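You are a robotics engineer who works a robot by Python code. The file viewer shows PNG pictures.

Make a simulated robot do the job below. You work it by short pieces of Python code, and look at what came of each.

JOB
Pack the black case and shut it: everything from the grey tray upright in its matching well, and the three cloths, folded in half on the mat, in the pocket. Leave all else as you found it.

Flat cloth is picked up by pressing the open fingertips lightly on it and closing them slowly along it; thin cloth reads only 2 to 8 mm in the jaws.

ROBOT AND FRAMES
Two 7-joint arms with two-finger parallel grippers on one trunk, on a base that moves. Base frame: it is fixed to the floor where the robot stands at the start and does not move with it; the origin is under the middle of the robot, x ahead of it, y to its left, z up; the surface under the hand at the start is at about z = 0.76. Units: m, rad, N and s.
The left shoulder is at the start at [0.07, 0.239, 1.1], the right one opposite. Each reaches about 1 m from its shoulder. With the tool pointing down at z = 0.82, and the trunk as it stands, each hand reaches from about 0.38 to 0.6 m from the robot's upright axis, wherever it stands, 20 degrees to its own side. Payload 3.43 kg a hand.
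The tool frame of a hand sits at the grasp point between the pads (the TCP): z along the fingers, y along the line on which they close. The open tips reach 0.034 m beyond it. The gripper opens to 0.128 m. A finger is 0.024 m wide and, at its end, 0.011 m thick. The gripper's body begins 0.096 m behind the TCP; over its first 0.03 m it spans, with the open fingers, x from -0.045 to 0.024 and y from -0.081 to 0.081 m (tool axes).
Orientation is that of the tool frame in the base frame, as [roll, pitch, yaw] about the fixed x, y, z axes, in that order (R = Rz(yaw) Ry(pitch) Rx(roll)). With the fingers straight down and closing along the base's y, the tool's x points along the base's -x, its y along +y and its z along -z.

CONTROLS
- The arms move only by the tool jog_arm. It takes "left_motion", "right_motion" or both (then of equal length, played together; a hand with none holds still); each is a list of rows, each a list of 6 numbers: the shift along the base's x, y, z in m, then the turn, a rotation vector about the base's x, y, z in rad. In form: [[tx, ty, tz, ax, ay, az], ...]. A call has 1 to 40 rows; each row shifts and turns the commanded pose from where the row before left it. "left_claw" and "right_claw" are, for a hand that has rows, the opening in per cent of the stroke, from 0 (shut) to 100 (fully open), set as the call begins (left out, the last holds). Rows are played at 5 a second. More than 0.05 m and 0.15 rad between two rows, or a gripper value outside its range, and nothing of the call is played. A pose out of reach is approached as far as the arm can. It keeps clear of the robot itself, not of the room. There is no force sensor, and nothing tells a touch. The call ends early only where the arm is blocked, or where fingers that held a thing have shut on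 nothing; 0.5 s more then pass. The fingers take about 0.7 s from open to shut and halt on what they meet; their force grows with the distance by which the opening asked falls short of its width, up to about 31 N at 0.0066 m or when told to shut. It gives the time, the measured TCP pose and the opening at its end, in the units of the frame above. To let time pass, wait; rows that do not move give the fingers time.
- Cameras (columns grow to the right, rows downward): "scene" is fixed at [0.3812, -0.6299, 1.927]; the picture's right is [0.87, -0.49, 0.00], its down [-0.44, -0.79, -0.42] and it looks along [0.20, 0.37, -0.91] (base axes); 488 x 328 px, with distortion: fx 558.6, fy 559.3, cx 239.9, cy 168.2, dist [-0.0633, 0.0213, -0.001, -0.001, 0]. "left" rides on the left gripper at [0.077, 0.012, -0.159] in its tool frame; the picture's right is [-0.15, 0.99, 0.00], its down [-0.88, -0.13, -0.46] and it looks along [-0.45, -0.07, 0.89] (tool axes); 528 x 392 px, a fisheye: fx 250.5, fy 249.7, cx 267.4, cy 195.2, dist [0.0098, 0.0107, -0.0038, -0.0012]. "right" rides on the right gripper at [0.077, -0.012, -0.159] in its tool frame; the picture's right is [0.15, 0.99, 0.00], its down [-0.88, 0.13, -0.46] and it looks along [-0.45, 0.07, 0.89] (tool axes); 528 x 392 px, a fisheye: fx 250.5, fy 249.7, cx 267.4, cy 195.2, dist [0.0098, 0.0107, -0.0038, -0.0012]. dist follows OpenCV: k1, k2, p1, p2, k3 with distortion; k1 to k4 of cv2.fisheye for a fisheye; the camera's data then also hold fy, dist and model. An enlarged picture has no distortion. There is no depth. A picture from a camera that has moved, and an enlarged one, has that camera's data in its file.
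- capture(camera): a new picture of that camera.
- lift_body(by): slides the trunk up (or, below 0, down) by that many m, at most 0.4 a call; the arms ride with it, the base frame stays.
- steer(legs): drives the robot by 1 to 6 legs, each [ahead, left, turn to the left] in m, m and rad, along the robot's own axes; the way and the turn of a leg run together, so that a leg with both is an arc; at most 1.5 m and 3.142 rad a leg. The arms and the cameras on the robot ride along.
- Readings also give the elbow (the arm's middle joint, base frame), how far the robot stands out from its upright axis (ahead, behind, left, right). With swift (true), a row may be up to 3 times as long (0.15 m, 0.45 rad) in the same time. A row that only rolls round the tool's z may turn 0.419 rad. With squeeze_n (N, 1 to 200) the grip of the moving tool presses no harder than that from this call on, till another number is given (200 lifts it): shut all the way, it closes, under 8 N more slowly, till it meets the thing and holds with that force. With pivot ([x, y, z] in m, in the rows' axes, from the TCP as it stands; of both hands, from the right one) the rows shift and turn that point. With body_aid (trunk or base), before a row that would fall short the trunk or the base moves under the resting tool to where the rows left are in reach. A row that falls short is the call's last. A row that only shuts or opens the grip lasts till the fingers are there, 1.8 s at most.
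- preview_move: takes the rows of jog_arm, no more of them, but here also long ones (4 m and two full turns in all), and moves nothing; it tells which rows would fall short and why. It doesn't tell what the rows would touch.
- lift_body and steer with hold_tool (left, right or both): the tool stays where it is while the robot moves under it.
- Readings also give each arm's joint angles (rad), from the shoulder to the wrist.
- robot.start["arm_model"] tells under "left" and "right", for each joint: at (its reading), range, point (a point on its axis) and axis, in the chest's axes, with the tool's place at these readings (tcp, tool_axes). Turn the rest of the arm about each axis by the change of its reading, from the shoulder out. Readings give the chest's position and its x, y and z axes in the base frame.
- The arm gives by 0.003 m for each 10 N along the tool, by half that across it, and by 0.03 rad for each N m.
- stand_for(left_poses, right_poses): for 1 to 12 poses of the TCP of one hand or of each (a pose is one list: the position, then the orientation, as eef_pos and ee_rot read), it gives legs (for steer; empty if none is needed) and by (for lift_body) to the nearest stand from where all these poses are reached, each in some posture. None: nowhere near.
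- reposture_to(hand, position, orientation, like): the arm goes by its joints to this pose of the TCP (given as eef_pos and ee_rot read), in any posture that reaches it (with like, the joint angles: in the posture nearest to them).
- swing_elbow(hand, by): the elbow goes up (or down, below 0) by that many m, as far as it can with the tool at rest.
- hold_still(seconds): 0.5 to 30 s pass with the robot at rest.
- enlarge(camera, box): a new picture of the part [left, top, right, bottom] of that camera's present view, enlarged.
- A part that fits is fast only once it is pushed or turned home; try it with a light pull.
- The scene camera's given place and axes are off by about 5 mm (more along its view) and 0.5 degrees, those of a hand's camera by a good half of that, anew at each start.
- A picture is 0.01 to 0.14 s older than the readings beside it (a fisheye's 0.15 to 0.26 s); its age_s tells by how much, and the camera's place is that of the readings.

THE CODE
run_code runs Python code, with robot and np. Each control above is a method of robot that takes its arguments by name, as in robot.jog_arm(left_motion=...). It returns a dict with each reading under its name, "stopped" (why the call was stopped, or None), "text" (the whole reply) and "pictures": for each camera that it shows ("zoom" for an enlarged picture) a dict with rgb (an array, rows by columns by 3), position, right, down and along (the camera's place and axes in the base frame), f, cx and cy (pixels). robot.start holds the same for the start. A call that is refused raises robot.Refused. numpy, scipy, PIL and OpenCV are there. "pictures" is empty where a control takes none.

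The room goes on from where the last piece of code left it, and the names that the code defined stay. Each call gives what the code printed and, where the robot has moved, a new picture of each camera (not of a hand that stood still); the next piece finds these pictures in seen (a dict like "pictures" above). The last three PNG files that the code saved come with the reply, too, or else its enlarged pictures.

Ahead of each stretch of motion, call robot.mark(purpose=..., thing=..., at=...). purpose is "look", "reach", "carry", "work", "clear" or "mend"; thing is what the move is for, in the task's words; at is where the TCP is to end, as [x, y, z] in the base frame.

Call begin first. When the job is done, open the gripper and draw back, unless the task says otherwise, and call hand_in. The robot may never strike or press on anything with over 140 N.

Request:
begin()

```text
The code runs in /workdir/runs/start0.
t: 0.0
left_eef_pos: [0.62, -0.1057, 1.017]
left_ee_rot: [3.14, 0.0, -3.14]
left_opening: 0.128
left_joint angles: [1.826, -0.005, -1.534, 1.237, 1.799, -1.684, 1.262]
left_elbow: [0.484, 0.205, 1.209]
right_eef_pos: [0.3779, -0.4692, 1.0504]
right_ee_rot: [3.138, 0.0, -3.142]
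right_opening: 0.128
right_joint angles: [0.124, 1.937, 0.178, 2.166, -1.1, 1.602, -2.527]
right_elbow: [0.0819, -0.637, 1.262]
trunk travel left (down, up): [-0.58, 0.36]
robot x, y, heading: [-0.0003, -0.0012, 0.002]
stands out: [0.67, 0.3, 0.3, 0.73]
chest position: [0.0037, -0.0025, 1.0997]
chest axes: [[1.0, 0.0001, -0.0034], [-0.0001, 1.0, 0.0023], [0.0034, -0.0023, 1.0]]
at 0 s; pictures: scene, right, left
```

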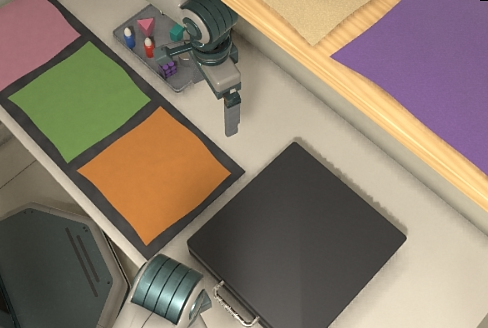

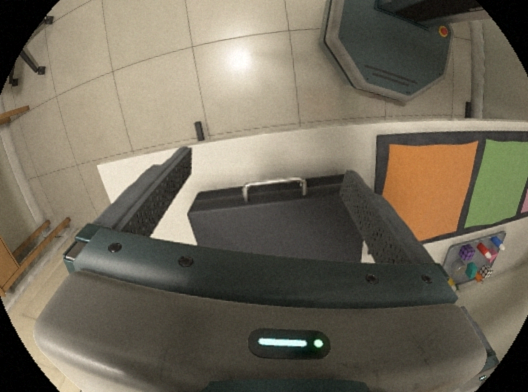

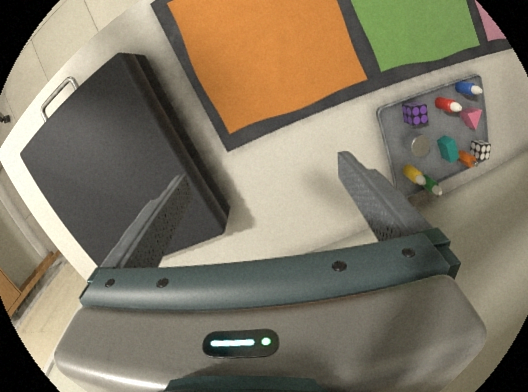

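```python
import json
print({k:(v if k not in('pictures',) else list(v.keys())) for k,v in robot.start.items() if k!='text'})
for k,p in robot.start['pictures'].items():
    print(k,{a:(b if a!='rgb' else b.shape) for a,b in p.items()})
r=robot.enlarge(camera='scene',box=[100,0,220,100])
print({a:(b if a!='rgb' else b.shape) for a,b in r['pictures']['zoom'].items()})
r=robot.enlarge(camera='left',box=[360,60,510,210])
r=robot.enlarge(camera='scene',box=[160,120,420,328])
```

```text
{'stopped': None, 't': 0.0, 'left_eef_pos': [0.62, -0.1057, 1.017], 'left_ee_rot': [3.14, 0.0, -3.14], 'left_opening': 0.128, 'left_joint angles': [1.826, -0.005, -1.534, 1.237, 1.799, -1.684, 1.262], 'left_elbow': [0.484, 0.205, 1.209], 'right_eef_pos': [0.3779, -0.4692, 1.0504], 'right_ee_rot': [3.138, 0.0, -3.142], 'right_opening': 0.128, 'right_joint angles': [0.124, 1.937, 0.178, 2.166, -1.1, 1.602, -2.527], 'right_elbow': [0.0819, -0.637, 1.262], 'trunk travel left (down, up)': [-0.58, 0.36], 'robot x, y, heading': [-0.0003, -0.0012, 0.002], 'stands out': [0.67, 0.3, 0.3, 0.73], 'chest position': [0.0037, -0.0025, 1.0997], 'chest axes': [[1.0, 0.0001, -0.0034], [-0.0001, 1.0, 0.0023], [0.0034, -0.0023, 1.0]], 'pictures': ['scene', 'right', 'left'], 'arm_model': {'left': {'at': [1.82649, -0.00489, -1.53397, 1.23796, 1.79978, -1.68442, 1.2617], 'range': [[-1.15192, 2.96706], [-0.40143, 2.56563], [-2.56563, 2.56563], [0.03491, 2.51327], [-2.86234, 2.86234], [-2.00713, 2.00713], [-3.00197, 3.00197]], 'point': [[0.0663, 0.1658, 0.0002], [0.0663, 0.2419, 0.0], [0.1905, 0.2414, 0.033], [0.4799, 0.2074, 0.1109], [0.5425, 0.1161, 0.1312], [0.6117, -0.1004, 0.1583], [0.612, -0.1006, 0.1033]], 'axis': [[0.0, -1.0, 0.0023], [-0.2561, 0.0022, 0.9666], [-0.9666, 0.0044, -0.2561], [0.2557, -0.039, -0.966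], [-0.3024, 0.9458, -0.1182], [-0.9523, -0.3051, -0.0049], [-0.0062, 0.0032, 1.0]], 'slides': [False, False, False, False, False, False, False], 'tcp': [0.6131, -0.1012, -0.0777], 'tool_axes': [[-1.0, -0.0009, -0.0062], [-0.0009, 1.0, -0.0032], [0.0062, -0.0032, -1.0]]}, 'right': {'at': [0.12357, 1.93801, 0.17802, 2.16613, -1.09868, 1.60291, -2.52741], 'range': [[-1.15192, 2.96706], [-0.40143, 2.56563], [-2.56563, 2.56563], [0.03491, 2.51327], [-2.86234, 2.86234], [-2.00713, 2.00713], [-3.00197, 3.00197]], 'point': [[0.0663, -0.1608, 0.0009], [0.0663, -0.237, 0.0011], [0.0604, -0.3568, 0.0472], [0.078, -0.6344, 0.164], [0.1822, -0.5963, 0.183], [0.3691, -0.4645, 0.1917], [0.3695, -0.4645, 0.1367]], 'axis': [[0.0, -1.0, 0.0023], [-0.992, -0.0003, -0.1266], [-0.0454, -0.9325, 0.3582], [-0.292, 0.3553, 0.888], [0.8165, 0.5762, 0.0379], [-0.5764, 0.8171, -0.0044], [0.0073, -0.0002, -1.0]], 'slides': [False, False, False, False, False, False, False], 'tcp': [0.3708, -0.4645, -0.0443], 'tool_axes': [[-1.0, -0.0003, -0.0073], [-0.0003, 1.0, -0.0002], [0.0073, -0.0002, -1.0]]}}}
scene {'position': array([ 0.3812, -0.6299,  1.927 ]), 'right': array([ 0.8745, -0.4851,  0.    ]), 'down': array([-0.4405, -0.7941, -0.4188]), 'along': array([ 0.2032,  0.3662, -0.9081]), 'f': 558.6, 'cx': 239.9, 'cy': 168.2, 'fy': 559.3, 'dist': array([-0.0633,  0.0213, -0.001 , -0.001 ,  0.    ]), 'model': 'radial', 'age_s': 0.051, 'rgb': (328, 488, 3)}
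right {'position': array([ 0.3011, -0.4815,  1.209 ]), 'right': array([-0.1481,  0.989 ,  0.0046]), 'down': array([0.8796, 0.1296, 0.4576]), 'along': array([ 0.452 ,  0.0719, -0.8892]), 'f': 250.5, 'cx': 267.4, 'cy': 195.2, 'fy': 249.7, 'dist': array([ 0.0098,  0.0107, -0.0038, -0.0012]), 'model': 'fisheye', 'age_s': 0.24, 'rgb': (392, 528, 3)}
left {'position': array([ 0.5429, -0.0944,  1.1755]), 'right': array([0.1438, 0.9896, 0.002 ]), 'down': array([ 0.8807, -0.1289,  0.4558]), 'along': array([ 0.4514, -0.0639, -0.8901]), 'f': 250.5, 'cx': 267.4, 'cy': 195.2, 'fy': 249.7, 'dist': array([ 0.0098,  0.0107, -0.0038, -0.0012]), 'model': 'fisheye', 'age_s': 0.17, 'rgb': (392, 528, 3)}
{'position': array([ 0.3812, -0.6299,  1.927 ]), 'right': array([ 0.8745, -0.4851,  0.    ]), 'down': array([-0.4405, -0.7941, -0.4188]), 'along': array([ 0.2032,  0.3662, -0.9081]), 'f': 1809.0, 'cx': 504.4, 'cy': 548.1, 'age_s': 0.051, 'rgb': (327, 488, 3)}
at 0 s; pictures: 002_zoom.png, 003_zoom.png, 004_zoom.png
```

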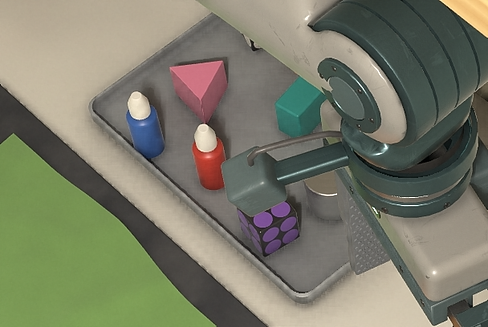

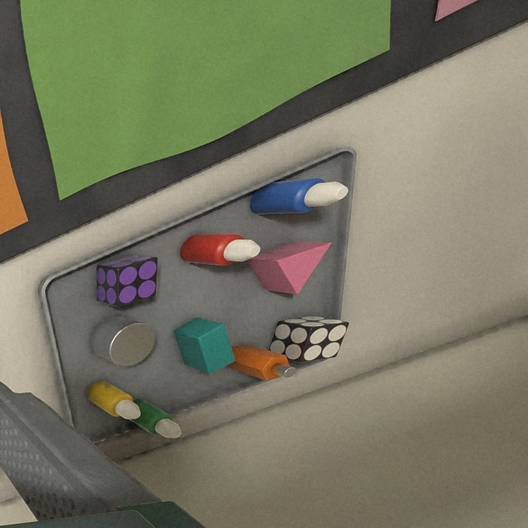

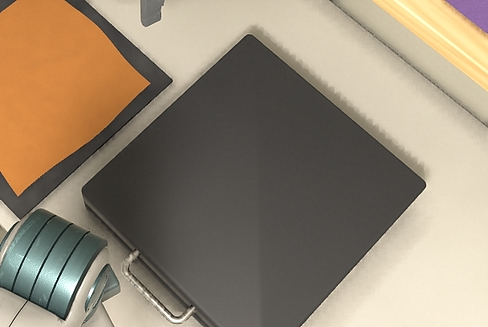

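```python
import cv2, os
from PIL import Image, ImageDraw
from scipy.spatial.transform import Rotation as Rot
np.set_printoptions(precision=4,suppress=True,linewidth=150)
def Kmat(p): return np.array([[p['f'],0,p['cx']],[0,p.get('fy',p['f']),p['cy']],[0,0,1.]])
def Rcam(p): return np.array([p['right'],p['down'],p['along']]).T
def ray(p,uv):
    uv=np.array(uv,float).reshape(-1,1,2)
    m=p.get('model')
    if m=='fisheye': n=cv2.fisheye.undistortPoints(uv,Kmat(p),np.array(p['dist'],float))
    elif m=='radial': n=cv2.undistortPoints(uv,Kmat(p),np.array(p['dist'],float))
    else: n=cv2.undistortPoints(uv,Kmat(p),None)
    n=n.reshape(-1,2); d=np.c_[n,np.ones(len(n))]@Rcam(p).T
    return d/np.linalg.norm(d,axis=1)[:,None]
def onz(p,uv,z):
    d=ray(p,uv); o=np.array(p['position']); t=(z-o[2])/d[:,2]
    r=o+d*t[:,None]
    return r[0] if len(r)==1 else r
def proj(p,X):
    X=np.array(X,float).reshape(-1,3); c=(X-np.array(p['position']))@Rcam(p)
    m=p.get('model')
    if m=='fisheye':
        r=np.hypot(c[:,0],c[:,1]); th=np.arctan2(r,c[:,2]); k=p['dist']
        td=th*(1+k[0]*th**2+k[1]*th**4+k[2]*th**6+k[3]*th**8)
        s=td/np.maximum(r,1e-9)
        uv=np.c_[c[:,0]*s*p['f']+p['cx'],c[:,1]*s*p['fy']+p['cy']]
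    else:
        uv,_=cv2.projectPoints(c.reshape(-1,1,3),np.zeros(3),np.zeros(3),Kmat(p),np.array(p['dist'],float) if m=='radial' else None)
        uv=uv.reshape(-1,2)
    return uv
def tri(obs):
    A=np.zeros((3,3));b=np.zeros(3);rs=[]
    for p,uv in obs:
        d=ray(p,uv)[0];o=np.array(p['position']);M=np.eye(3)-np.outer(d,d);A+=M;b+=M@o;rs.append((M,o))
    X=np.linalg.solve(A,b)
    return X,[float(np.linalg.norm(M@(X-o))) for M,o in rs]
def save(p,name,s=2,grid=0):
    im=Image.fromarray(p['rgb'] if isinstance(p,dict) else p)
    im=im.resize((int(im.width*s),int(im.height*s)),Image.LANCZOS)
    if grid:
        d=ImageDraw.Draw(im)
        for x in range(0,int(im.width/s),grid):
            d.line([((x+.5)*s,0),((x+.5)*s,8)],fill=(255,255,0));d.text(((x+.5)*s+2,8),str(x),fill=(255,255,0))
        for y in range(0,int(im.height/s),grid):
            d.line([(0,(y+.5)*s),(8,(y+.5)*s)],fill=(255,255,0));d.text((10,(y+.5)*s-4),str(y),fill=(255,255,0))
    im.save(name)
def ortho(p,xr,yr,z,res=0.001,name=None,grid=0.05):
    # top view: up = +x, left = +y
    xs=np.arange(xr[1],xr[0],-res);ys=np.arange(yr[1],yr[0],-res)
    Y,X=np.meshgrid(ys,xs);P=np.c_[X.ravel(),Y.ravel(),np.full(X.size,z)]
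    uv=proj(p,P).astype(np.float32).reshape(len(xs),len(ys),2)
    im=cv2.remap(p['rgb'],uv[...,0],uv[...,1],cv2.INTER_CUBIC)
    if name:
        I=Image.fromarray(im);d=ImageDraw.Draw(I,'RGBA')
        for x in np.arange(np.ceil(xr[0]/grid)*grid,xr[1],grid):
            v=(xr[1]-x)/res;d.line([(0,v),(I.width,v)],fill=(0,255,255,70));d.text((2,v-10),'%.2f'%x,fill=(255,255,0))
        for y in np.arange(np.ceil(yr[0]/grid)*grid,yr[1],grid):
            u=(yr[1]-y)/res;d.line([(u,0),(u,I.height)],fill=(0,255,255,70));d.text((u+2,2),'%.2f'%y,fill=(255,255,0))
        I.save(name)
    return im
def zoom(cam,box): return robot.enlarge(camera=cam,box=[int(b) for b in box])['pictures']['zoom']
S0=robot.start['pictures']
ortho(S0['scene'],(0.2,1.1),(-0.8,0.6),0.76,0.0012,'a.png')
ortho(S0['right'],(0.2,1.1),(-0.9,0.8),0.76,0.0014,'b.png')
ortho(S0['left'],(0.2,1.1),(-0.8,0.6),0.76,0.0012,'c.png')
```

```text
at 0 s; pictures: a.png, b.png, c.png
```

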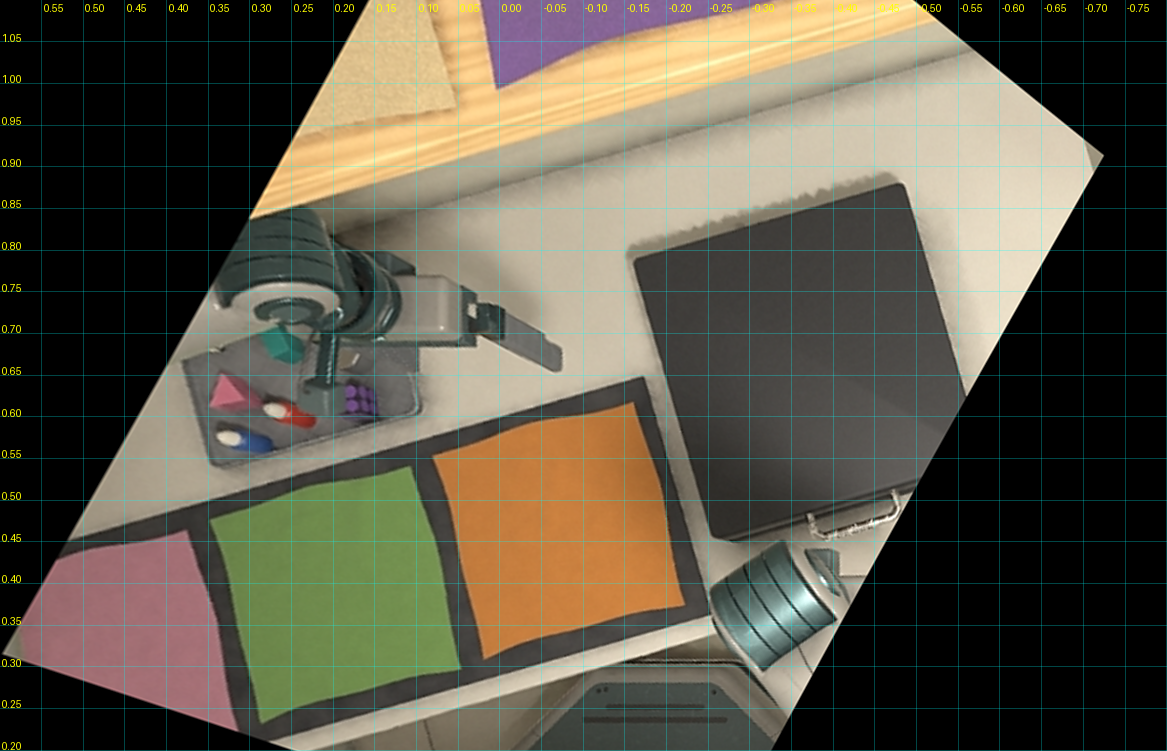

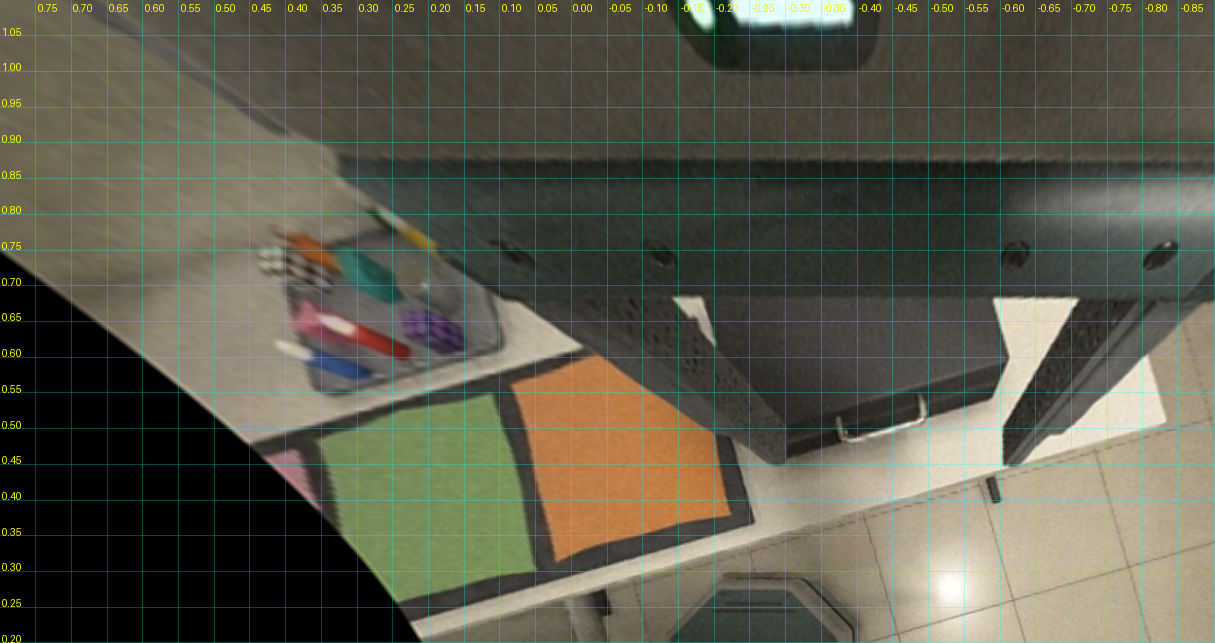

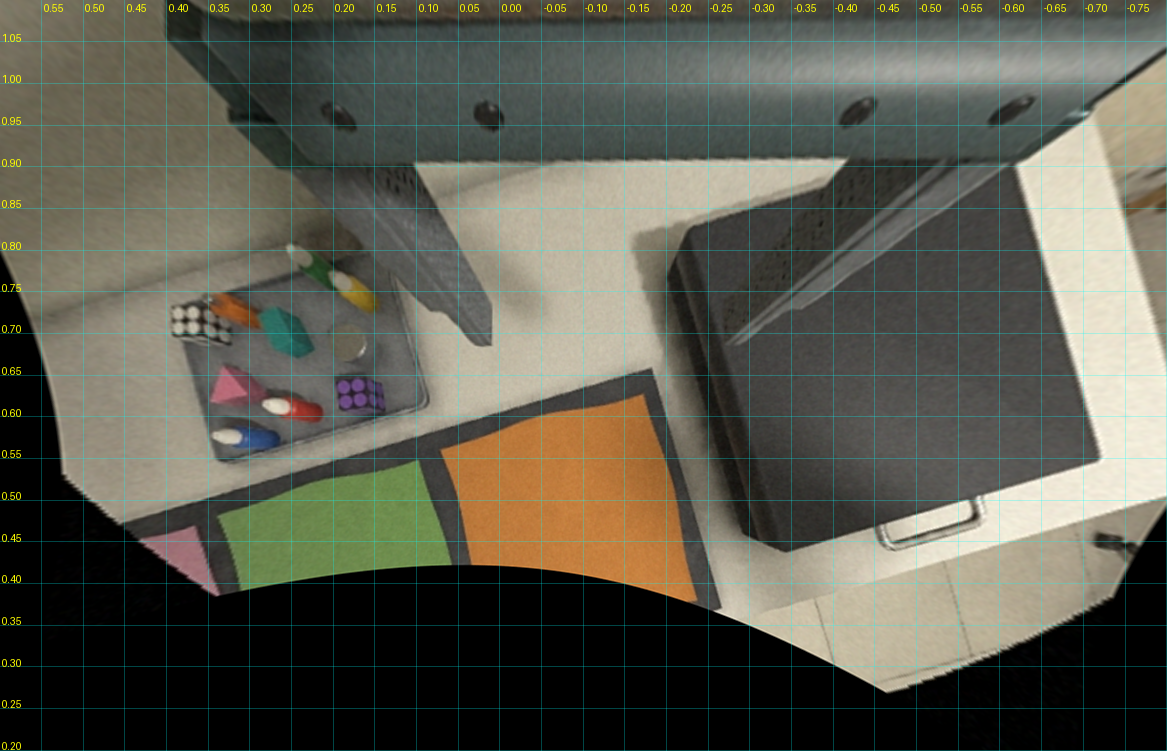

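```python
z1=zoom('right',[180,150,370,260])
z2=zoom('left',[10,40,250,260])
z3=zoom('scene',[180,235,300,328])
```

```text
at 0 s; pictures: 005_zoom.png, 006_zoom.png, 007_zoom.png
```

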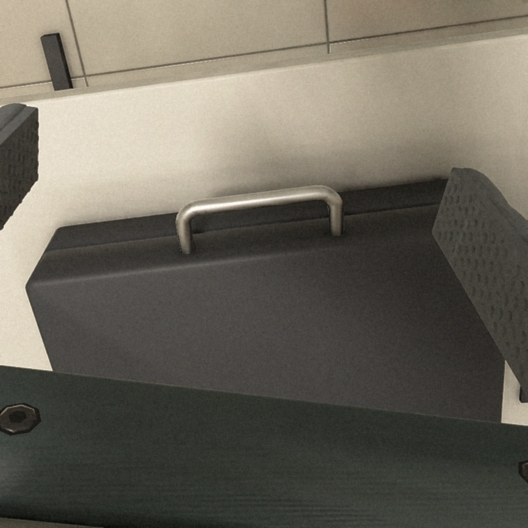

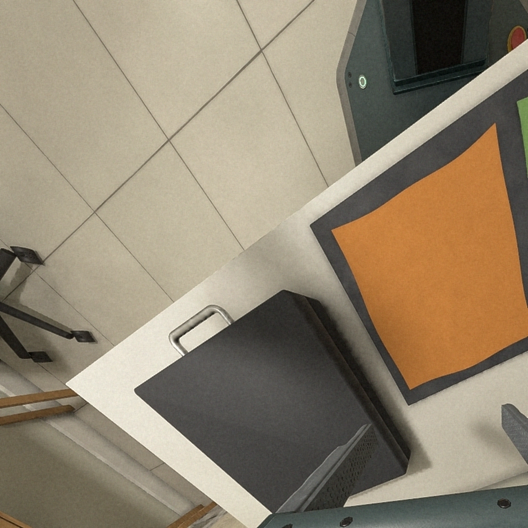

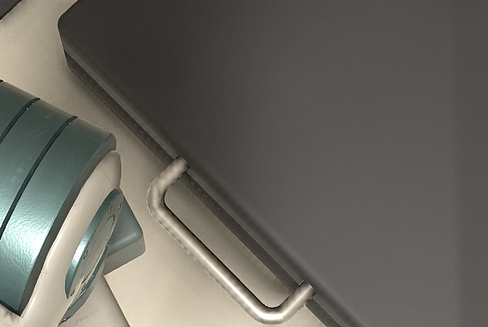

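```python
print('attL',tri([(z1,(337,233)),(z2,(229,320)),(z3,(181,163))]))
print('attR',tri([(z1,(187,250)),(z2,(185,352)),(z3,(308,289))]))
print('barL',tri([(z1,(330,193)),(z2,(213,309)),(z3,(155,200))]))
print('barR',tri([(z1,(185,210)),(z2,(173,338)),(z3,(272,316))]))
sc,L,R=S0['scene'],S0['left'],S0['right']
z4=zoom('left',[100,30,280,270]); z5=zoom('right',[350,110,500,260]); z6=zoom('scene',[60,90,320,300])
save(z4,'a.png',1.6,50);save(z5,'b.png',1.6,50);save(z6,'c.png',2,50)
```

```text
attL (array([ 0.4782, -0.3891,  0.8365]), [0.0016815002920622937, 0.001665838135278894, 0.0030714597920210333])
attR (array([ 0.5065, -0.4836,  0.8336]), [0.0014480871866305667, 0.0019822542561211015, 0.0030255997086760505])
barL (array([ 0.457 , -0.4009,  0.8346]), [0.0034045469264852232, 0.007858311109518849, 0.004575938037948405])
barR (array([ 0.4829, -0.488 ,  0.8307]), [0.0024901152148758734, 0.005737730609688921, 0.004325005449306799])
at 0 s; pictures: a.png, b.png, c.png
```

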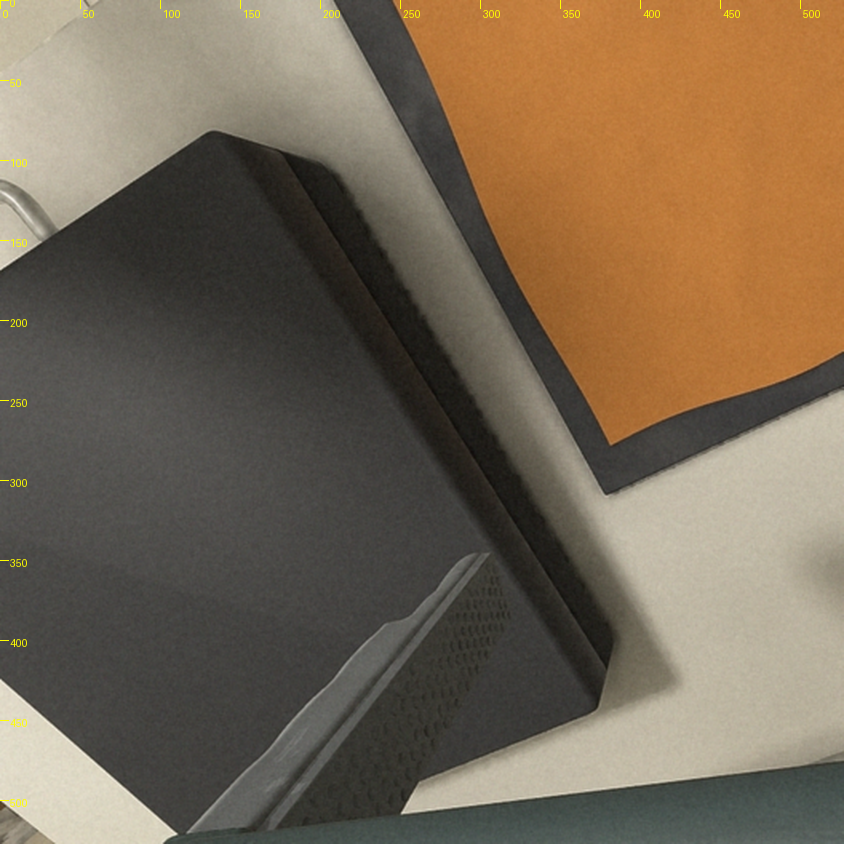

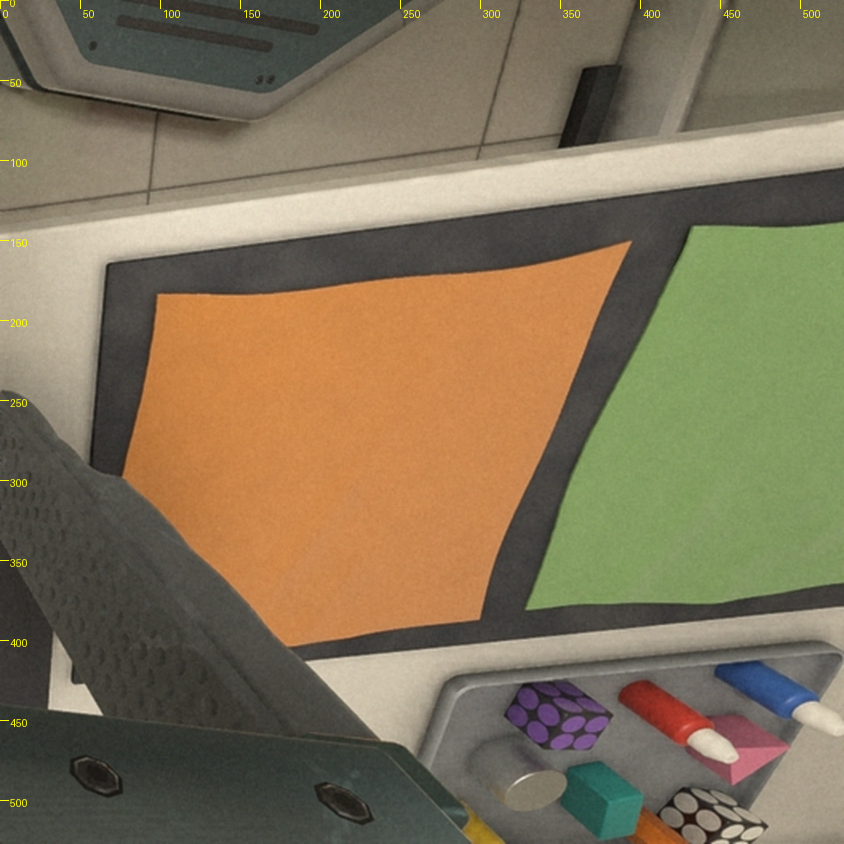

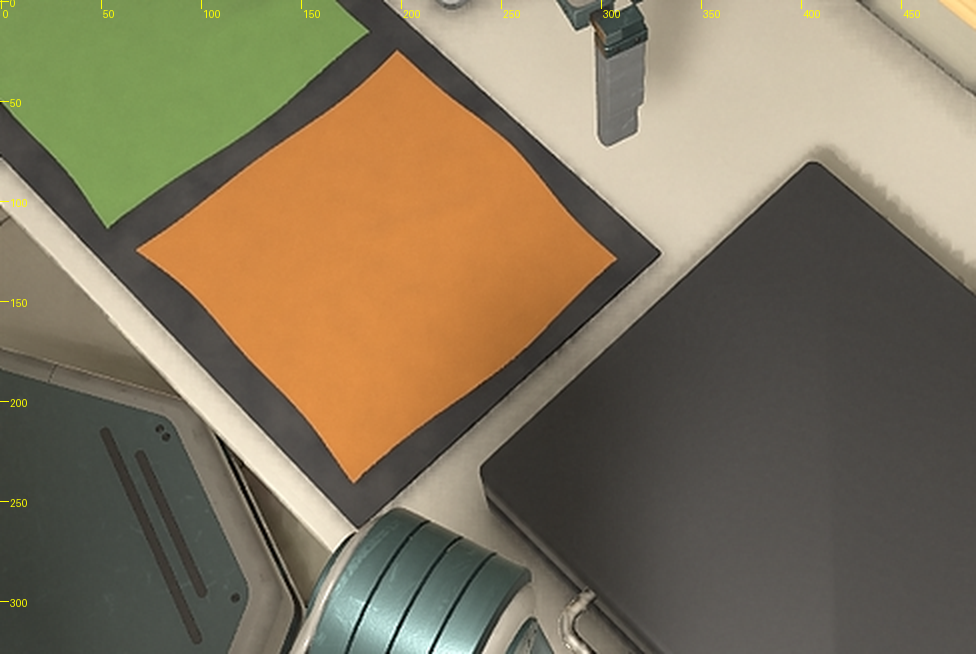

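```python
def s(uv,k): return ((uv[0]+.5)/k-.5,(uv[1]+.5)/k-.5)
print('o FR',tri([(z4,s((610,445),1.6)),(z6,s((616,259),2))]))
print('mat FR',tri([(z4,s((606,494),1.6)),(z6,s((661,254),2))]))
print('o NR',tri([(z5,s((157,294),1.6)),(z6,s((353,483),2)),(z2,(332,229))]))
print('o NL',tri([(z5,s((632,240),1.6)),(z6,s((136,250),2)),(z2,(496,123))]))
print('o FL',tri([(z5,s((480,619),1.6)),(z6,s((397,51),2))]))
print('mat NR',tri([(z5,s((107,264),1.6)),(z6,s((359,528),2)),(z2,(310,224))]))
print('case top FL(front left)',tri([(z4,s((213,130),1.6)),(z6,s((480,468),2))]))
print('case top BL',tri([(z4,s((598,710),1.6)),(z6,s((813,160),2))]))
print('case top FR',tri([(z1,(25,285)),(z2,(133,391))]))
print('case top BR',onz(sc,(407,238),0.853))
print('bottom FL',onz(z4,s((330,165),1.6),0.76),'BL',onz(z4,s((615,635),1.6),0.76))
print('bottom FR',onz(z1,(58,227),0.76))
for z in (0.8,0.81,0.82): print(z,onz(z4,s((285,153),1.6),z),onz(z4,s((608,667),1.6),z))
zs=zoom('scene',[200,0,488,200]); zl=zoom('left',[300,120,528,330]); zr=zoom('scene',[0,0,160,170])
```

```text
o FR (array([ 0.6189, -0.1673,  0.7791]), [0.005072623131591751, 0.005072623131592251])
mat FR (array([ 0.6502, -0.1776,  0.7748]), [0.004695944432762361, 0.004695944432762427])
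o NR (array([ 0.3792, -0.2279,  0.7704]), [0.00042174915682531295, 0.005045557065937492, 0.005466068218810337])
o NL (array([0.3142, 0.0118, 0.7674]), [0.0020254578541985136, 0.0047412192410602036, 0.006139281369936386])
o FL (array([0.5525, 0.0692, 0.7754]), [0.002034452995933832, 0.002034452995933833])
mat NR (array([ 0.3686, -0.2584,  0.7671]), [0.000850002818716797, 0.0048831030054823825, 0.005195482076016194])
case top FL(front left) (array([ 0.4561, -0.2857,  0.8506]), [0.005036400544044938, 0.005036400544045052])
case top BL (array([ 0.7591, -0.1959,  0.8544]), [0.004089085927473871, 0.004089085927473728])
case top FR (array([ 0.5471, -0.5888,  0.8445]), [0.003505953067813936, 0.0035059530678139246])
case top BR [ 0.8411 -0.4957  0.853 ]
bottom FL [ 0.4613 -0.2868  0.76  ] BL [ 0.7646 -0.1971  0.76  ]
bottom FR [ 0.5426 -0.586   0.76  ]
0.8 [ 0.4615 -0.2876  0.8   ] [ 0.767  -0.1972  0.8   ]
0.81 [ 0.4637 -0.2824  0.81  ] [ 0.7611 -0.1945  0.81  ]
0.82 [ 0.4659 -0.2773  0.82  ] [ 0.7551 -0.1917  0.82  ]
at 0 s; pictures: 011_zoom.png, 012_zoom.png, 013_zoom.png
```

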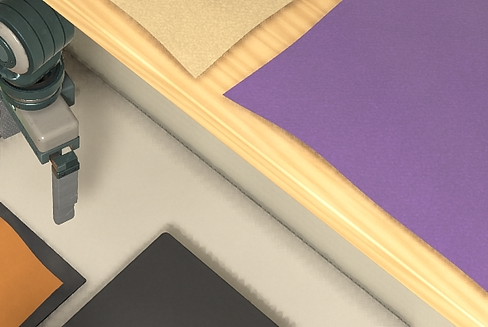

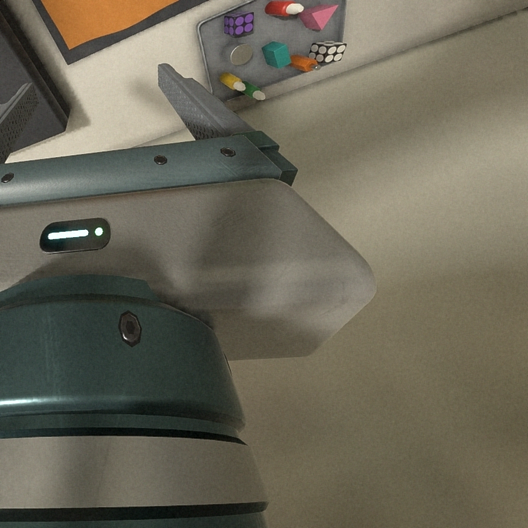

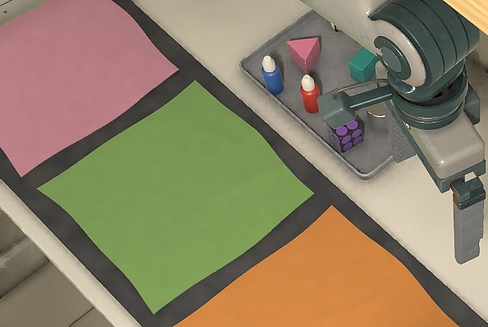

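```python
from scipy.optimize import least_squares
from scipy.spatial.transform import Slerp
A=np.radians(16.0)
RT=Rot.from_euler('z',A).as_matrix()
def W(u,v=None,z=None):
    p=np.array(u,float) if v is None else np.array([u,v,z],float)
    return p@RT.T
def T(p): return np.array(p,float)@RT
AM=robot.start['arm_model']
ST=dict(robot.start)
def upd(r):
    global ST
    for k,v in r.items():
        if k not in('pictures','text'): ST[k]=v
    return r
def pose(h): return np.array(ST[h+'_eef_pos']),Rot.from_euler('xyz',ST[h+'_ee_rot'])
def ori(yaw=0,pitch=0,roll=0):
    # fingers down, closing along v, camera toward robot; yaw about z (deg), then lean fingers forward (+u) by pitch, and to the left (+v) by roll
    R0=Rot.from_matrix(np.diag([-1.,1,-1]))
    return Rot.from_euler('z',A)*Rot.from_euler('x',np.radians(roll))*Rot.from_euler('y',-np.radians(pitch))*Rot.from_euler('z',np.radians(yaw))*R0
def rod(a,t):
    K=np.array([[0,-a[2],a[1]],[a[2],0,-a[0]],[-a[1],a[0],0]]);return np.eye(3)+np.sin(t)*K+(1-np.cos(t))*K@K
def fk(h,q):
    m=AM[h];Rm=np.eye(3);t=np.zeros(3);pts=[];axs=[]
    for i in range(7):
        a=np.array(m['axis'][i]);a=a/np.linalg.norm(a);p=np.array(m['point'][i])
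        pts.append(Rm@p+t);axs.append(Rm@a)
        Ri=rod(a,q[i]-m['at'][i]);t=Rm@(p-Ri@p)+t;Rm=Rm@Ri
    return Rm@np.array(m['tcp'])+t,Rm@np.array(m['tool_axes']).T,np.array(pts),np.array(axs)
def chest(): return np.array(ST['chest position']),np.array(ST['chest axes']).T
def chest_at(u,v,head,z=1.1):
    p=W(u,v,z);return p,Rot.from_euler('z',A+np.radians(head)).as_matrix()
def ik(h,p,R,q0,ch=None,it=60,mg=0.03):
    cp,cR=ch if ch is not None else chest()
    pt=cR.T@(p-cp);Rt=cR.T@R.as_matrix();q=np.array(q0,float);rg=np.array(AM[h]['range'])
    for k in range(it):
        x,Rx,P,Ax=fk(h,q);e=np.r_[pt-x,0.3*Rot.from_matrix(Rt@Rx.T).as_rotvec()]
        if np.linalg.norm(e)<2e-4:break
        J=np.r_[np.cross(Ax,x-P).T,0.3*Ax.T]
        act=np.ones(7,bool)
        for _ in range(3):
            Ja=J*act;dq=Ja.T@np.linalg.solve(Ja@Ja.T+4e-4*np.eye(6),e)
            bad=((q<=rg[:,0]+mg+1e-6)&(dq<0))|((q>=rg[:,1]-mg-1e-6)&(dq>0))
            if not (bad&act).any():break
            act&=~bad
        n=np.abs(dq).max()
        if n>0.3:dq*=0.3/n
        q=np.clip(q+dq,rg[:,0]+mg,rg[:,1]-mg)
    x,Rx,P,Ax=fk(h,q)
    return q,float(np.linalg.norm(e)),P@cR.T+cp
def dense(p0,R0,wps,rad=0.03):
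    # wps: list of (pos,Rot[,speed m/row]) ; corners rounded
    P=[np.array(p0)]+[np.array(w[0]) for w in wps];Rs=[R0]+[w[1] for w in wps];V=[w[2] if len(w)>2 else 0.045 for w in wps]
    seg=[max(np.linalg.norm(P[i+1]-P[i])/V[i],(Rs[i+1]*Rs[i].inv()).magnitude()/0.135,1e-3) for i in range(len(wps))]
    return np.array(P),Rs,np.r_[0,np.cumsum(seg)]
def sample(P,Rs,tt,n=None,sm=0.9):
    # time-smoothing rounds the corners and eases the ends
    Tt=tt[-1]+2*sm
    if n is None:n=int(np.ceil(Tt))
    sl=Slerp(tt,Rot.concatenate(Rs));out=[]
    ks=np.linspace(-sm,sm,9)
    for k in range(1,n+1):
        t=k/n*Tt-sm;ts=np.clip(t+ks,0,tt[-1])
        p=np.array([np.interp(ts,tt,P[:,j]).mean() for j in range(3)])
        out.append((p,sl(ts).mean()))
    return out
def torows(p0,R0,ps):
    rows=[]
    for p,R in ps:
        rows.append([float(x) for x in np.r_[p-p0,(R*R0.inv()).as_rotvec()]]);p0,R0=p,R
    return rows
CMD={}
def cur(h):
    p,R=pose(h)
    if h in CMD and np.linalg.norm(CMD[h][0]-p)<0.012 and (CMD[h][1]*R.inv()).magnitude()<0.06: return CMD[h]
    return p,R
def plan(left=None,right=None,sm=0.9):
    D={h:dense(*cur(h),w) for h,w in(('left',left),('right',right)) if w}
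    n=max(int(np.ceil(d[2][-1]+2*sm)) for d in D.values())
    return {h:sample(*d,n=n,sm=sm) for h,d in D.items()}
def check(pl,verbose=True):
    kw={h+'_motion':torows(*cur(h),ps) for h,ps in pl.items()}
    for h,ps in pl.items():
        q=ST[h+'_joint angles'];E=[];Wr=[];er=0
        for p,R in ps:
            q,e,P=ik(h,p,R,q);E.append(T(P[3]));Wr.append(T(P[5]));er=max(er,e)
        E=np.array(E);Wr=np.array(Wr)
        if verbose:print(h,len(ps),'rows; ikerr %.4f'%er,'q',q.round(2),'elbow end',E[-1].round(3),'max',E.max(0).round(3),'wrist max',Wr.max(0).round(3))
    r=robot.preview_move(**kw);print(r['text'][:700]);return r
def status():
    for h in('left','right'):
        p,R=pose(h);print(h,'T',T(p),'open',ST[h+'_opening'],'elbow',T(ST[h+'_elbow']).round(3),'q',np.round(ST[h+'_joint angles'],2), 'dev',(T(p-CMD[h][0])*1000).round(1) if h in CMD else '', ('%.3f'%(CMD[h][1]*R.inv()).magnitude()) if h in CMD else '')
    b=ST['robot x, y, heading'];print('t',ST['t'],'base',T([b[0],b[1],0])[:2],'head %.1f'%np.degrees(b[2]-A),'chest z',ST['chest position'][2],'stopped',ST['stopped'])
def play(pl,lc=None,rc=None,**kw):
    for h,ps in pl.items(): kw[h+'_motion']=torows(*cur(h),ps)
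    if lc is not None: kw['left_claw']=float(np.clip(lc/0.128*100,0,100))
    if rc is not None: kw['right_claw']=float(np.clip(rc/0.128*100,0,100))
    r=upd(robot.jog_arm(**kw))
    for h,ps in pl.items(): CMD[h]=ps[-1]
    if r['stopped']:
        print('STOPPED',r['stopped'],r['text'][:600])
        for h in pl: CMD.pop(h,None)
    return r
def go(left=None,right=None,lc=None,rc=None,sm=0.9,**kw): return play(plan(left,right,sm),lc,rc,**kw)
def grip(h,w,n=1,**kw):
    return play({h:[cur(h)]*n},**{('lc' if h=='left' else 'rc'):w},**kw)
def mark(purpose,thing,at): robot.mark(purpose=purpose,thing=thing,at=[float(x) for x in at])
for h in('left','right'):
    x,Rx,P,_=fk(h,ST[h+'_joint angles']);cp,cR=chest();print(cR@x+cp,pose(h)[0])
# handle bar: refine from bar mid-line points
for zz in (0.83,0.835,0.84):
    print(zz,T(onz(z1,[(215,204),(305,192)],zz)).round(4).tolist(),T(onz(z3,[(175,226),(250,301)],zz)).round(4).tolist(),T(onz(z2,[(182,330),(205,313)],zz)).round(4).tolist())
print(T([0.4782,-0.3891,0.8365]),T([0.5065,-0.4836,0.8336]))
for p in ([0.4561,-0.2857,0.8506],[0.7591,-0.1959,0.8544],[0.5471,-0.5888,0.8445],[0.8411,-0.4957,0.853]):print(T(p))
zz=zoom('scene',[180,0,300,80])
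```

```text
[ 0.617  -0.1035  1.0195] [ 0.62   -0.1057  1.017 ]
[ 0.3748 -0.4669  1.053 ] [ 0.3779 -0.4692  1.0504]
0.83 [[0.3256, -0.5829, 0.83], [0.3249, -0.5249, 0.83]] [[0.3237, -0.5258, 0.83], [0.3243, -0.5844, 0.83]] [[0.3321, -0.5848, 0.83], [0.3311, -0.5351, 0.83]]
0.835 [[0.3234, -0.5824, 0.835], [0.3227, -0.5252, 0.835]] [[0.3231, -0.5267, 0.835], [0.3237, -0.585, 0.835]] [[0.3345, -0.5798, 0.835], [0.3335, -0.5308, 0.835]]
0.84 [[0.3212, -0.5819, 0.84], [0.3205, -0.5254, 0.84]] [[0.3225, -0.5275, 0.84], [0.3231, -0.5856, 0.84]] [[0.3369, -0.5748, 0.84], [0.3359, -0.5265, 0.84]]
[ 0.3524 -0.5058  0.8365] [ 0.3536 -0.6045  0.8336]
[ 0.3597 -0.4004  0.8506]
[ 0.6757 -0.3975  0.8544]
[ 0.3636 -0.7168  0.8445]
[ 0.6719 -0.7083  0.853 ]
at 0 s; pictures: 014_zoom.png
```

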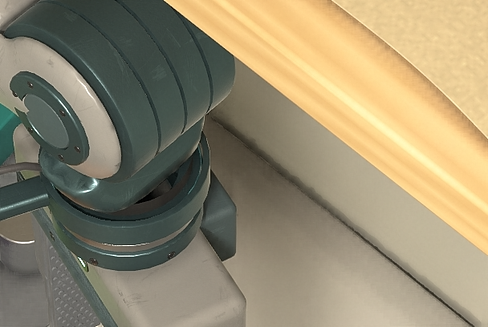

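```python
bar=np.array([0.327,-0.555,0.833]); hinge=np.array([0.678,-0.555,0.805])
def dvec(ph): return np.array([np.sin(np.radians(ph)),0,-np.cos(np.radians(ph))])
def barat(th,bar=bar):
    r=bar-hinge;c,s_=np.cos(np.radians(th)),np.sin(np.radians(th))
    return hinge+np.array([r[0]*c+r[2]*s_,r[1],-r[0]*s_+r[2]*c])
pre=(W(bar-0.075*dvec(45)),ori(-90,45))
wp=[pre,(W(bar-0.016*dvec(45)),ori(-90,45))]
for th in range(10,101,10):
    ph=45+30*min(1,th/80); wp.append((W(barat(th)-0.016*dvec(ph)),ori(-90,ph)))
pl=plan(right=wp); check(pl)
q=ST['right_joint angles']
for p,R in pl['right']:
    q,e,P=ik('right',p,R,q);print(T(p).round(3),q.round(2),T(P[3]).round(2),T(P[5]).round(2),round(e,4))
```

```text
right 28 rows; ikerr 0.0002 q [ 1.34  0.77 -0.85  1.47 -2.2   0.84 -1.24] elbow end [ 0.232 -0.608  1.047] max [ 0.232 -0.608  1.254] wrist max [ 0.523 -0.555  1.282]
every row is in reach
[ 0.235 -0.555  1.046] [ 0.13  1.92  0.16  2.16 -1.11  1.59 -2.5 ] [-0.1  -0.64  1.25] [ 0.23 -0.56  1.28] 0.0002
[ 0.238 -0.555  1.034] [ 0.2   1.86  0.1   2.17 -1.14  1.57 -2.41] [-0.1  -0.65  1.23] [ 0.22 -0.57  1.27] 0.0001
[ 0.241 -0.555  1.02 ] [ 0.36  1.76 -0.02  2.19 -1.19  1.58 -2.29] [-0.11 -0.65  1.19] [ 0.21 -0.57  1.25] 0.0001
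[ 0.245 -0.555  1.005] [ 0.6   1.76 -0.3   2.22 -1.22  1.49 -2.21] [-0.13 -0.65  1.18] [ 0.2  -0.58  1.23] 0.0
[ 0.249 -0.555  0.99 ] [ 0.67  1.83 -0.47  2.25 -1.23  1.31 -2.16] [-0.15 -0.64  1.19] [ 0.18 -0.58  1.22] 0.0001
[ 0.252 -0.555  0.975] [ 0.71  1.88 -0.6   2.28 -1.25  1.14 -2.08] [-0.16 -0.63  1.2 ] [ 0.17 -0.59  1.19] 0.0001
[ 0.256 -0.555  0.961] [ 0.74  1.92 -0.72  2.31 -1.29  0.99 -1.99] [-0.18 -0.62  1.21] [ 0.16 -0.59  1.17] 0.0001
[ 0.259 -0.555  0.946] [ 0.75  1.95 -0.82  2.34 -1.36  0.84 -1.88] [-0.18 -0.62  1.22] [ 0.15 -0.58  1.15] 0.0001
[ 0.263 -0.555  0.931] [ 0.75  1.97 -0.9   2.37 -1.46  0.69 -1.73] [-0.19 -0.62  1.22] [ 0.13 -0.58  1.13] 0.0
[ 0.267 -0.555  0.916] [ 0.74  1.98 -0.99  2.41 -1.63  0.56 -1.52] [-0.19 -0.61  1.22] [ 0.12 -0.57  1.1 ] 0.0
[ 0.27  -0.555  0.902] [ 0.77  1.97 -1.1   2.44 -1.89  0.48 -1.23] [-0.19 -0.62  1.21] [ 0.11 -0.57  1.08] 0.0001
[ 0.28  -0.555  0.883] [ 0.86  1.91 -1.23  2.45 -2.15  0.49 -0.95] [-0.19 -0.63  1.18] [ 0.12 -0.56  1.05] 0.0
[ 0.301 -0.555  0.864] [ 0.91  1.83 -1.3   2.43 -2.3   0.52 -0.81] [-0.17 -0.64  1.15] [ 0.13 -0.56  1.03] 0.0001
[ 0.319 -0.555  0.874] [ 0.93  1.79 -1.27  2.41 -2.29  0.54 -0.81] [-0.16 -0.65  1.15] [ 0.15 -0.56  1.04] 0.0
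[ 0.33  -0.555  0.914] [ 0.95  1.81 -1.18  2.42 -2.18  0.56 -0.85] [-0.17 -0.64  1.15] [ 0.15 -0.55  1.07] 0.0001
[ 0.345 -0.555  0.956] [ 0.98  1.81 -1.08  2.42 -2.07  0.6  -0.9 ] [-0.16 -0.64  1.15] [ 0.16 -0.56  1.1 ] 0.0001
[ 0.365 -0.555  0.995] [ 1.01  1.77 -0.98  2.39 -1.99  0.66 -0.93] [-0.15 -0.65  1.15] [ 0.17 -0.56  1.13] 0.0
[ 0.39  -0.555  1.031] [ 1.04  1.7  -0.9   2.35 -1.94  0.73 -0.94] [-0.13 -0.66  1.13] [ 0.19 -0.56  1.16] 0.0
[ 0.42  -0.555  1.064] [ 1.08  1.6  -0.82  2.3  -1.93  0.81 -0.95] [-0.1  -0.67  1.11] [ 0.21 -0.56  1.18] 0.0
[ 0.453 -0.555  1.092] [ 1.12  1.49 -0.77  2.24 -1.94  0.89 -0.96] [-0.06 -0.68  1.1 ] [ 0.24 -0.56  1.2 ] 0.0
[ 0.49  -0.555  1.116] [ 1.16  1.37 -0.75  2.16 -1.98  0.95 -0.98] [-0.01 -0.68  1.08] [ 0.27 -0.56  1.21] 0.0
[ 0.53  -0.555  1.135] [ 1.2   1.26 -0.75  2.08 -2.03  0.97 -1.  ] [ 0.03 -0.68  1.07] [ 0.31 -0.56  1.22] 0.0
[ 0.572 -0.555  1.148] [ 1.23  1.16 -0.76  1.99 -2.09  0.97 -1.02] [ 0.08 -0.67  1.06] [ 0.35 -0.56  1.22] 0.0
[ 0.616 -0.555  1.156] [ 1.25  1.06 -0.77  1.88 -2.15  0.94 -1.06] [ 0.12 -0.66  1.05] [ 0.39 -0.56  1.22] 0.0
[ 0.66  -0.555  1.16 ] [ 1.28  0.96 -0.79  1.76 -2.18  0.92 -1.1 ] [ 0.16 -0.65  1.05] [ 0.43 -0.55  1.22] 0.0
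[ 0.704 -0.555  1.157] [ 1.31  0.87 -0.82  1.63 -2.2   0.89 -1.16] [ 0.19 -0.63  1.05] [ 0.48 -0.55  1.22] 0.0001
[ 0.738 -0.555  1.152] [ 1.33  0.8  -0.84  1.51 -2.2   0.86 -1.22] [ 0.22 -0.61  1.05] [ 0.51 -0.56  1.21] 0.0
[ 0.751 -0.555  1.15 ] [ 1.34  0.77 -0.85  1.47 -2.2   0.84 -1.24] [ 0.23 -0.61  1.05] [ 0.52 -0.56  1.21] 0.0
at 0 s; pictures: scene
```

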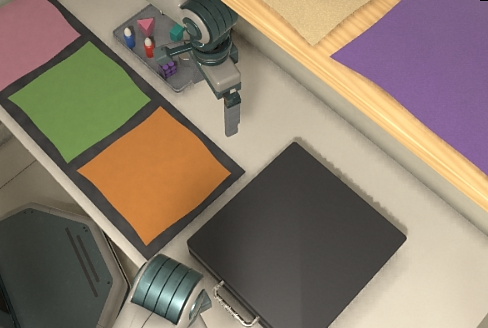

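```python
mark('reach','black case handle',W(bar-0.016*dvec(45)))
r=go(right=[(W(bar-0.065*dvec(45)),ori(-90,45))],rc=0.038); status()
print(list(r['pictures'].keys()))
```

```text
left T [ 0.5672 -0.2724  1.017 ] open 0.128 elbow [0.522 0.064 1.21 ] q [ 1.82 -0.   -1.53  1.24  1.8  -1.68  1.26] dev  
right T [ 0.2807 -0.5538  0.8796] open 0.0378 elbow [-0.191 -0.626  1.179] q [ 0.89  1.91 -1.27  2.47 -2.25  0.5  -0.85] dev [-0.3  1.2  0.6] 0.005
t 3.8 base [-0.0006 -0.0011] head -15.9 chest z 1.1006 stopped None
[]
at 4 s; pictures: scene, right
```

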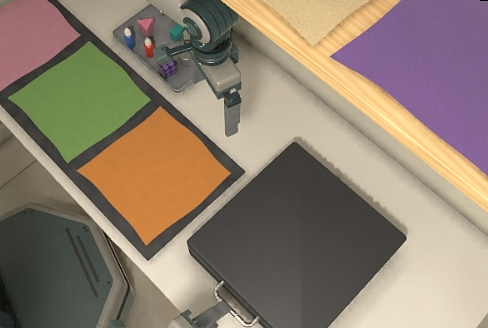

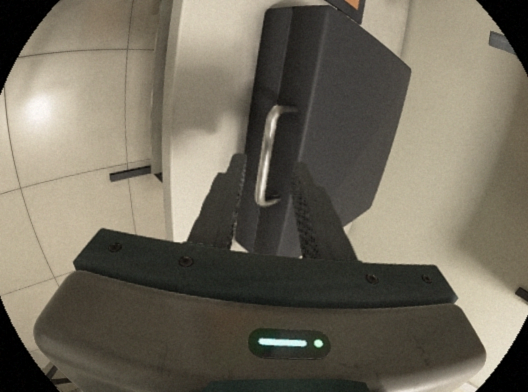

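```python
R1=seen['right']; z7=zoom('right',[200,80,340,220]); 
def overlay(p,pts,name,s_=2,lines=None,col=(255,0,0)):
    im=Image.fromarray(p['rgb']).resize((int(p['rgb'].shape[1]*s_),int(p['rgb'].shape[0]*s_)),Image.LANCZOS);d=ImageDraw.Draw(im)
    if pts is not None and len(pts):
        for u,v in (proj(p,pts)+.5)*s_: d.ellipse([u-2,v-2,u+2,v+2],fill=col)
    for ln in lines or []:
        ln=np.array(ln);P=np.concatenate([np.linspace(ln[i],ln[i+1],10) for i in range(len(ln)-1)])
        d.line([tuple(x) for x in (proj(p,P)+.5)*s_],fill=(0,255,0),width=1)
    im.save(name)
def rect(u0,u1,v0,v1,z): return W(np.array([[u0,v0,z],[u1,v0,z],[u1,v1,z],[u0,v1,z],[u0,v0,z]]))
ls=[W(np.array([[0.36,-0.506,0.833],[0.327,-0.506,0.833],[0.327,-0.604,0.833],[0.36,-0.604,0.833]]))]+[rect(0.361,0.677,-0.714,-0.400,z) for z in(0.76,0.805,0.852)]
overlay(z7,None,'a.png',1.6,ls);overlay(R1,None,'b.png',2,ls)
def onu(p,uv,u):
    d=T(ray(p,uv));o=T(p['position']);return o+d*((u-o[0])/d[:,0])[:,None]
print(onu(R1,[(490,38),(517,293),(410,60),(374,205)],0.845))
```

```text
[[ 0.845  -0.231   0.9893]
 [ 0.845  -0.791   1.3197]
 [ 0.845  -0.3453  0.7944]
 [ 0.845  -0.768   0.8098]]
at 4 s; pictures: a.png, b.png
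```

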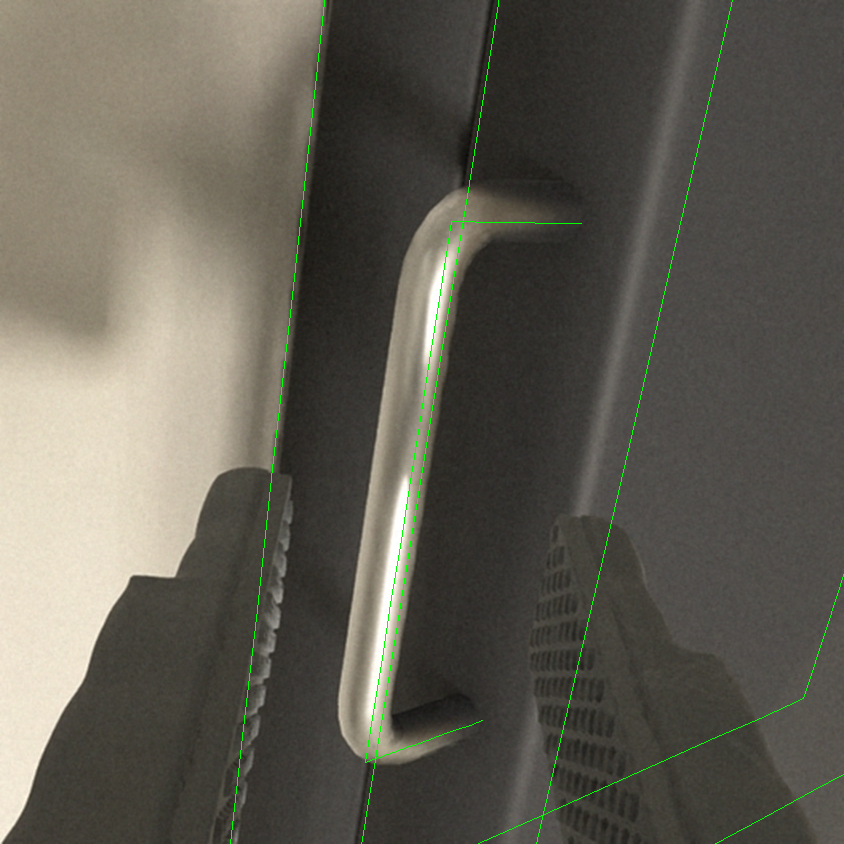

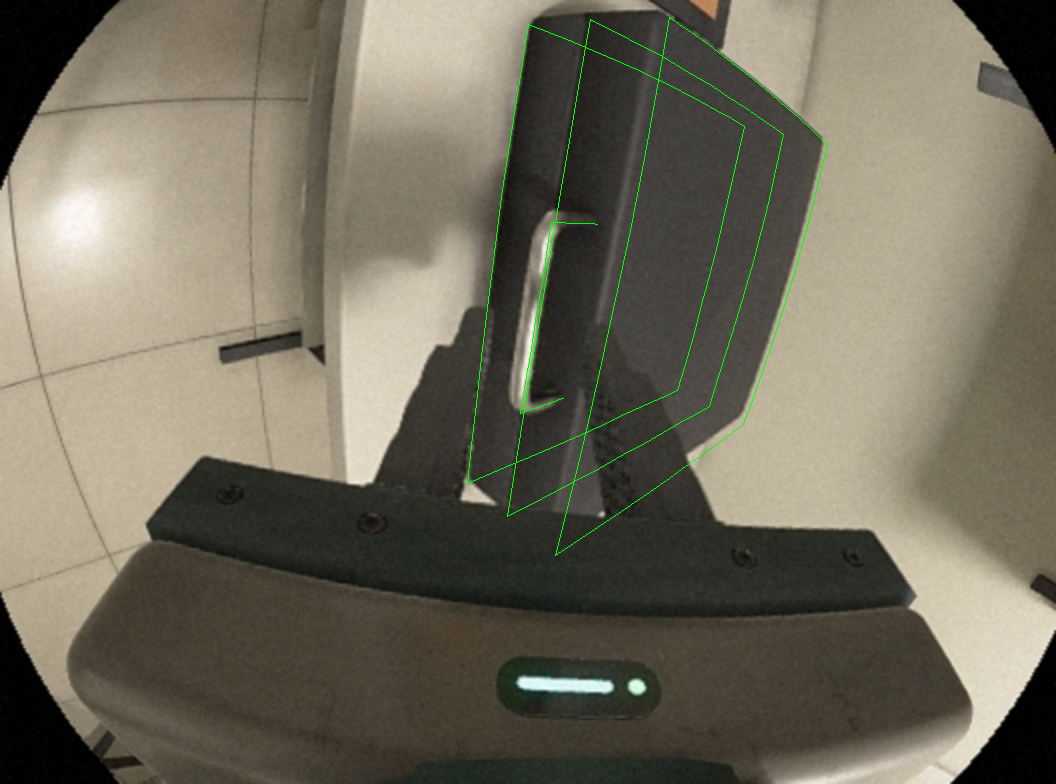

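```python
bar=np.array([0.3258,-0.555,0.832])
r=go(right=[(W(bar-0.018*dvec(45)),ori(-90,45),0.025)],rc=0.027)
r=grip('right',0,squeeze_n=20); status()
```

```text
left T [ 0.567  -0.2727  1.017 ] open 0.128 elbow [0.522 0.064 1.21 ] q [ 1.83 -0.   -1.53  1.24  1.8  -1.68  1.26] dev  
right T [ 0.3124 -0.5541  0.8449] open 0.0097 elbow [-0.154 -0.648  1.142] q [ 0.9   1.78 -1.32  2.41 -2.39  0.55 -0.76] dev [-0.7  0.9  0.2] 0.008
t 6.7 base [-0.0006 -0.0011] head -15.9 chest z 1.1006 stopped None
at 7 s; pictures: scene, right
```

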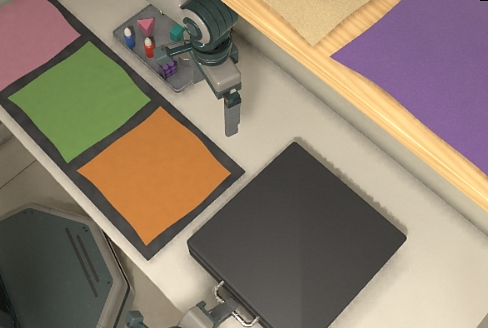

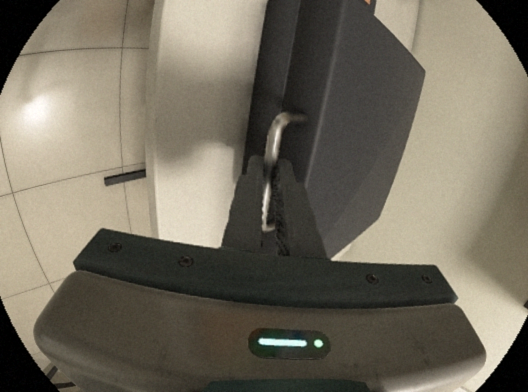

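```python
def phs(th): return 45+25*min(1,th/80)
def lidpose(th): return (W(barat(th,bar)-0.018*dvec(phs(th))),ori(-90,phs(th)))
mark('work','black case lid',lidpose(95)[0])
r=go(right=[lidpose(th)+(0.025,) for th in (4,8,12,16,20)]); status()
```

```text
left T [ 0.5673 -0.2728  1.0168] open 0.128 elbow [0.522 0.064 1.21 ] q [ 1.83 -0.   -1.53  1.24  1.8  -1.68  1.26] dev  
right T [ 0.3414 -0.5542  0.9628] open 0.0098 elbow [-0.168 -0.64   1.162] q [ 0.95  1.82 -1.01  2.43 -2.    0.63 -0.93] dev [-0.9  0.8  0.7] 0.009
t 8.8 base [-0.0007 -0.001 ] head -15.9 chest z 1.1006 stopped None
at 9 s; pictures: scene, right
```

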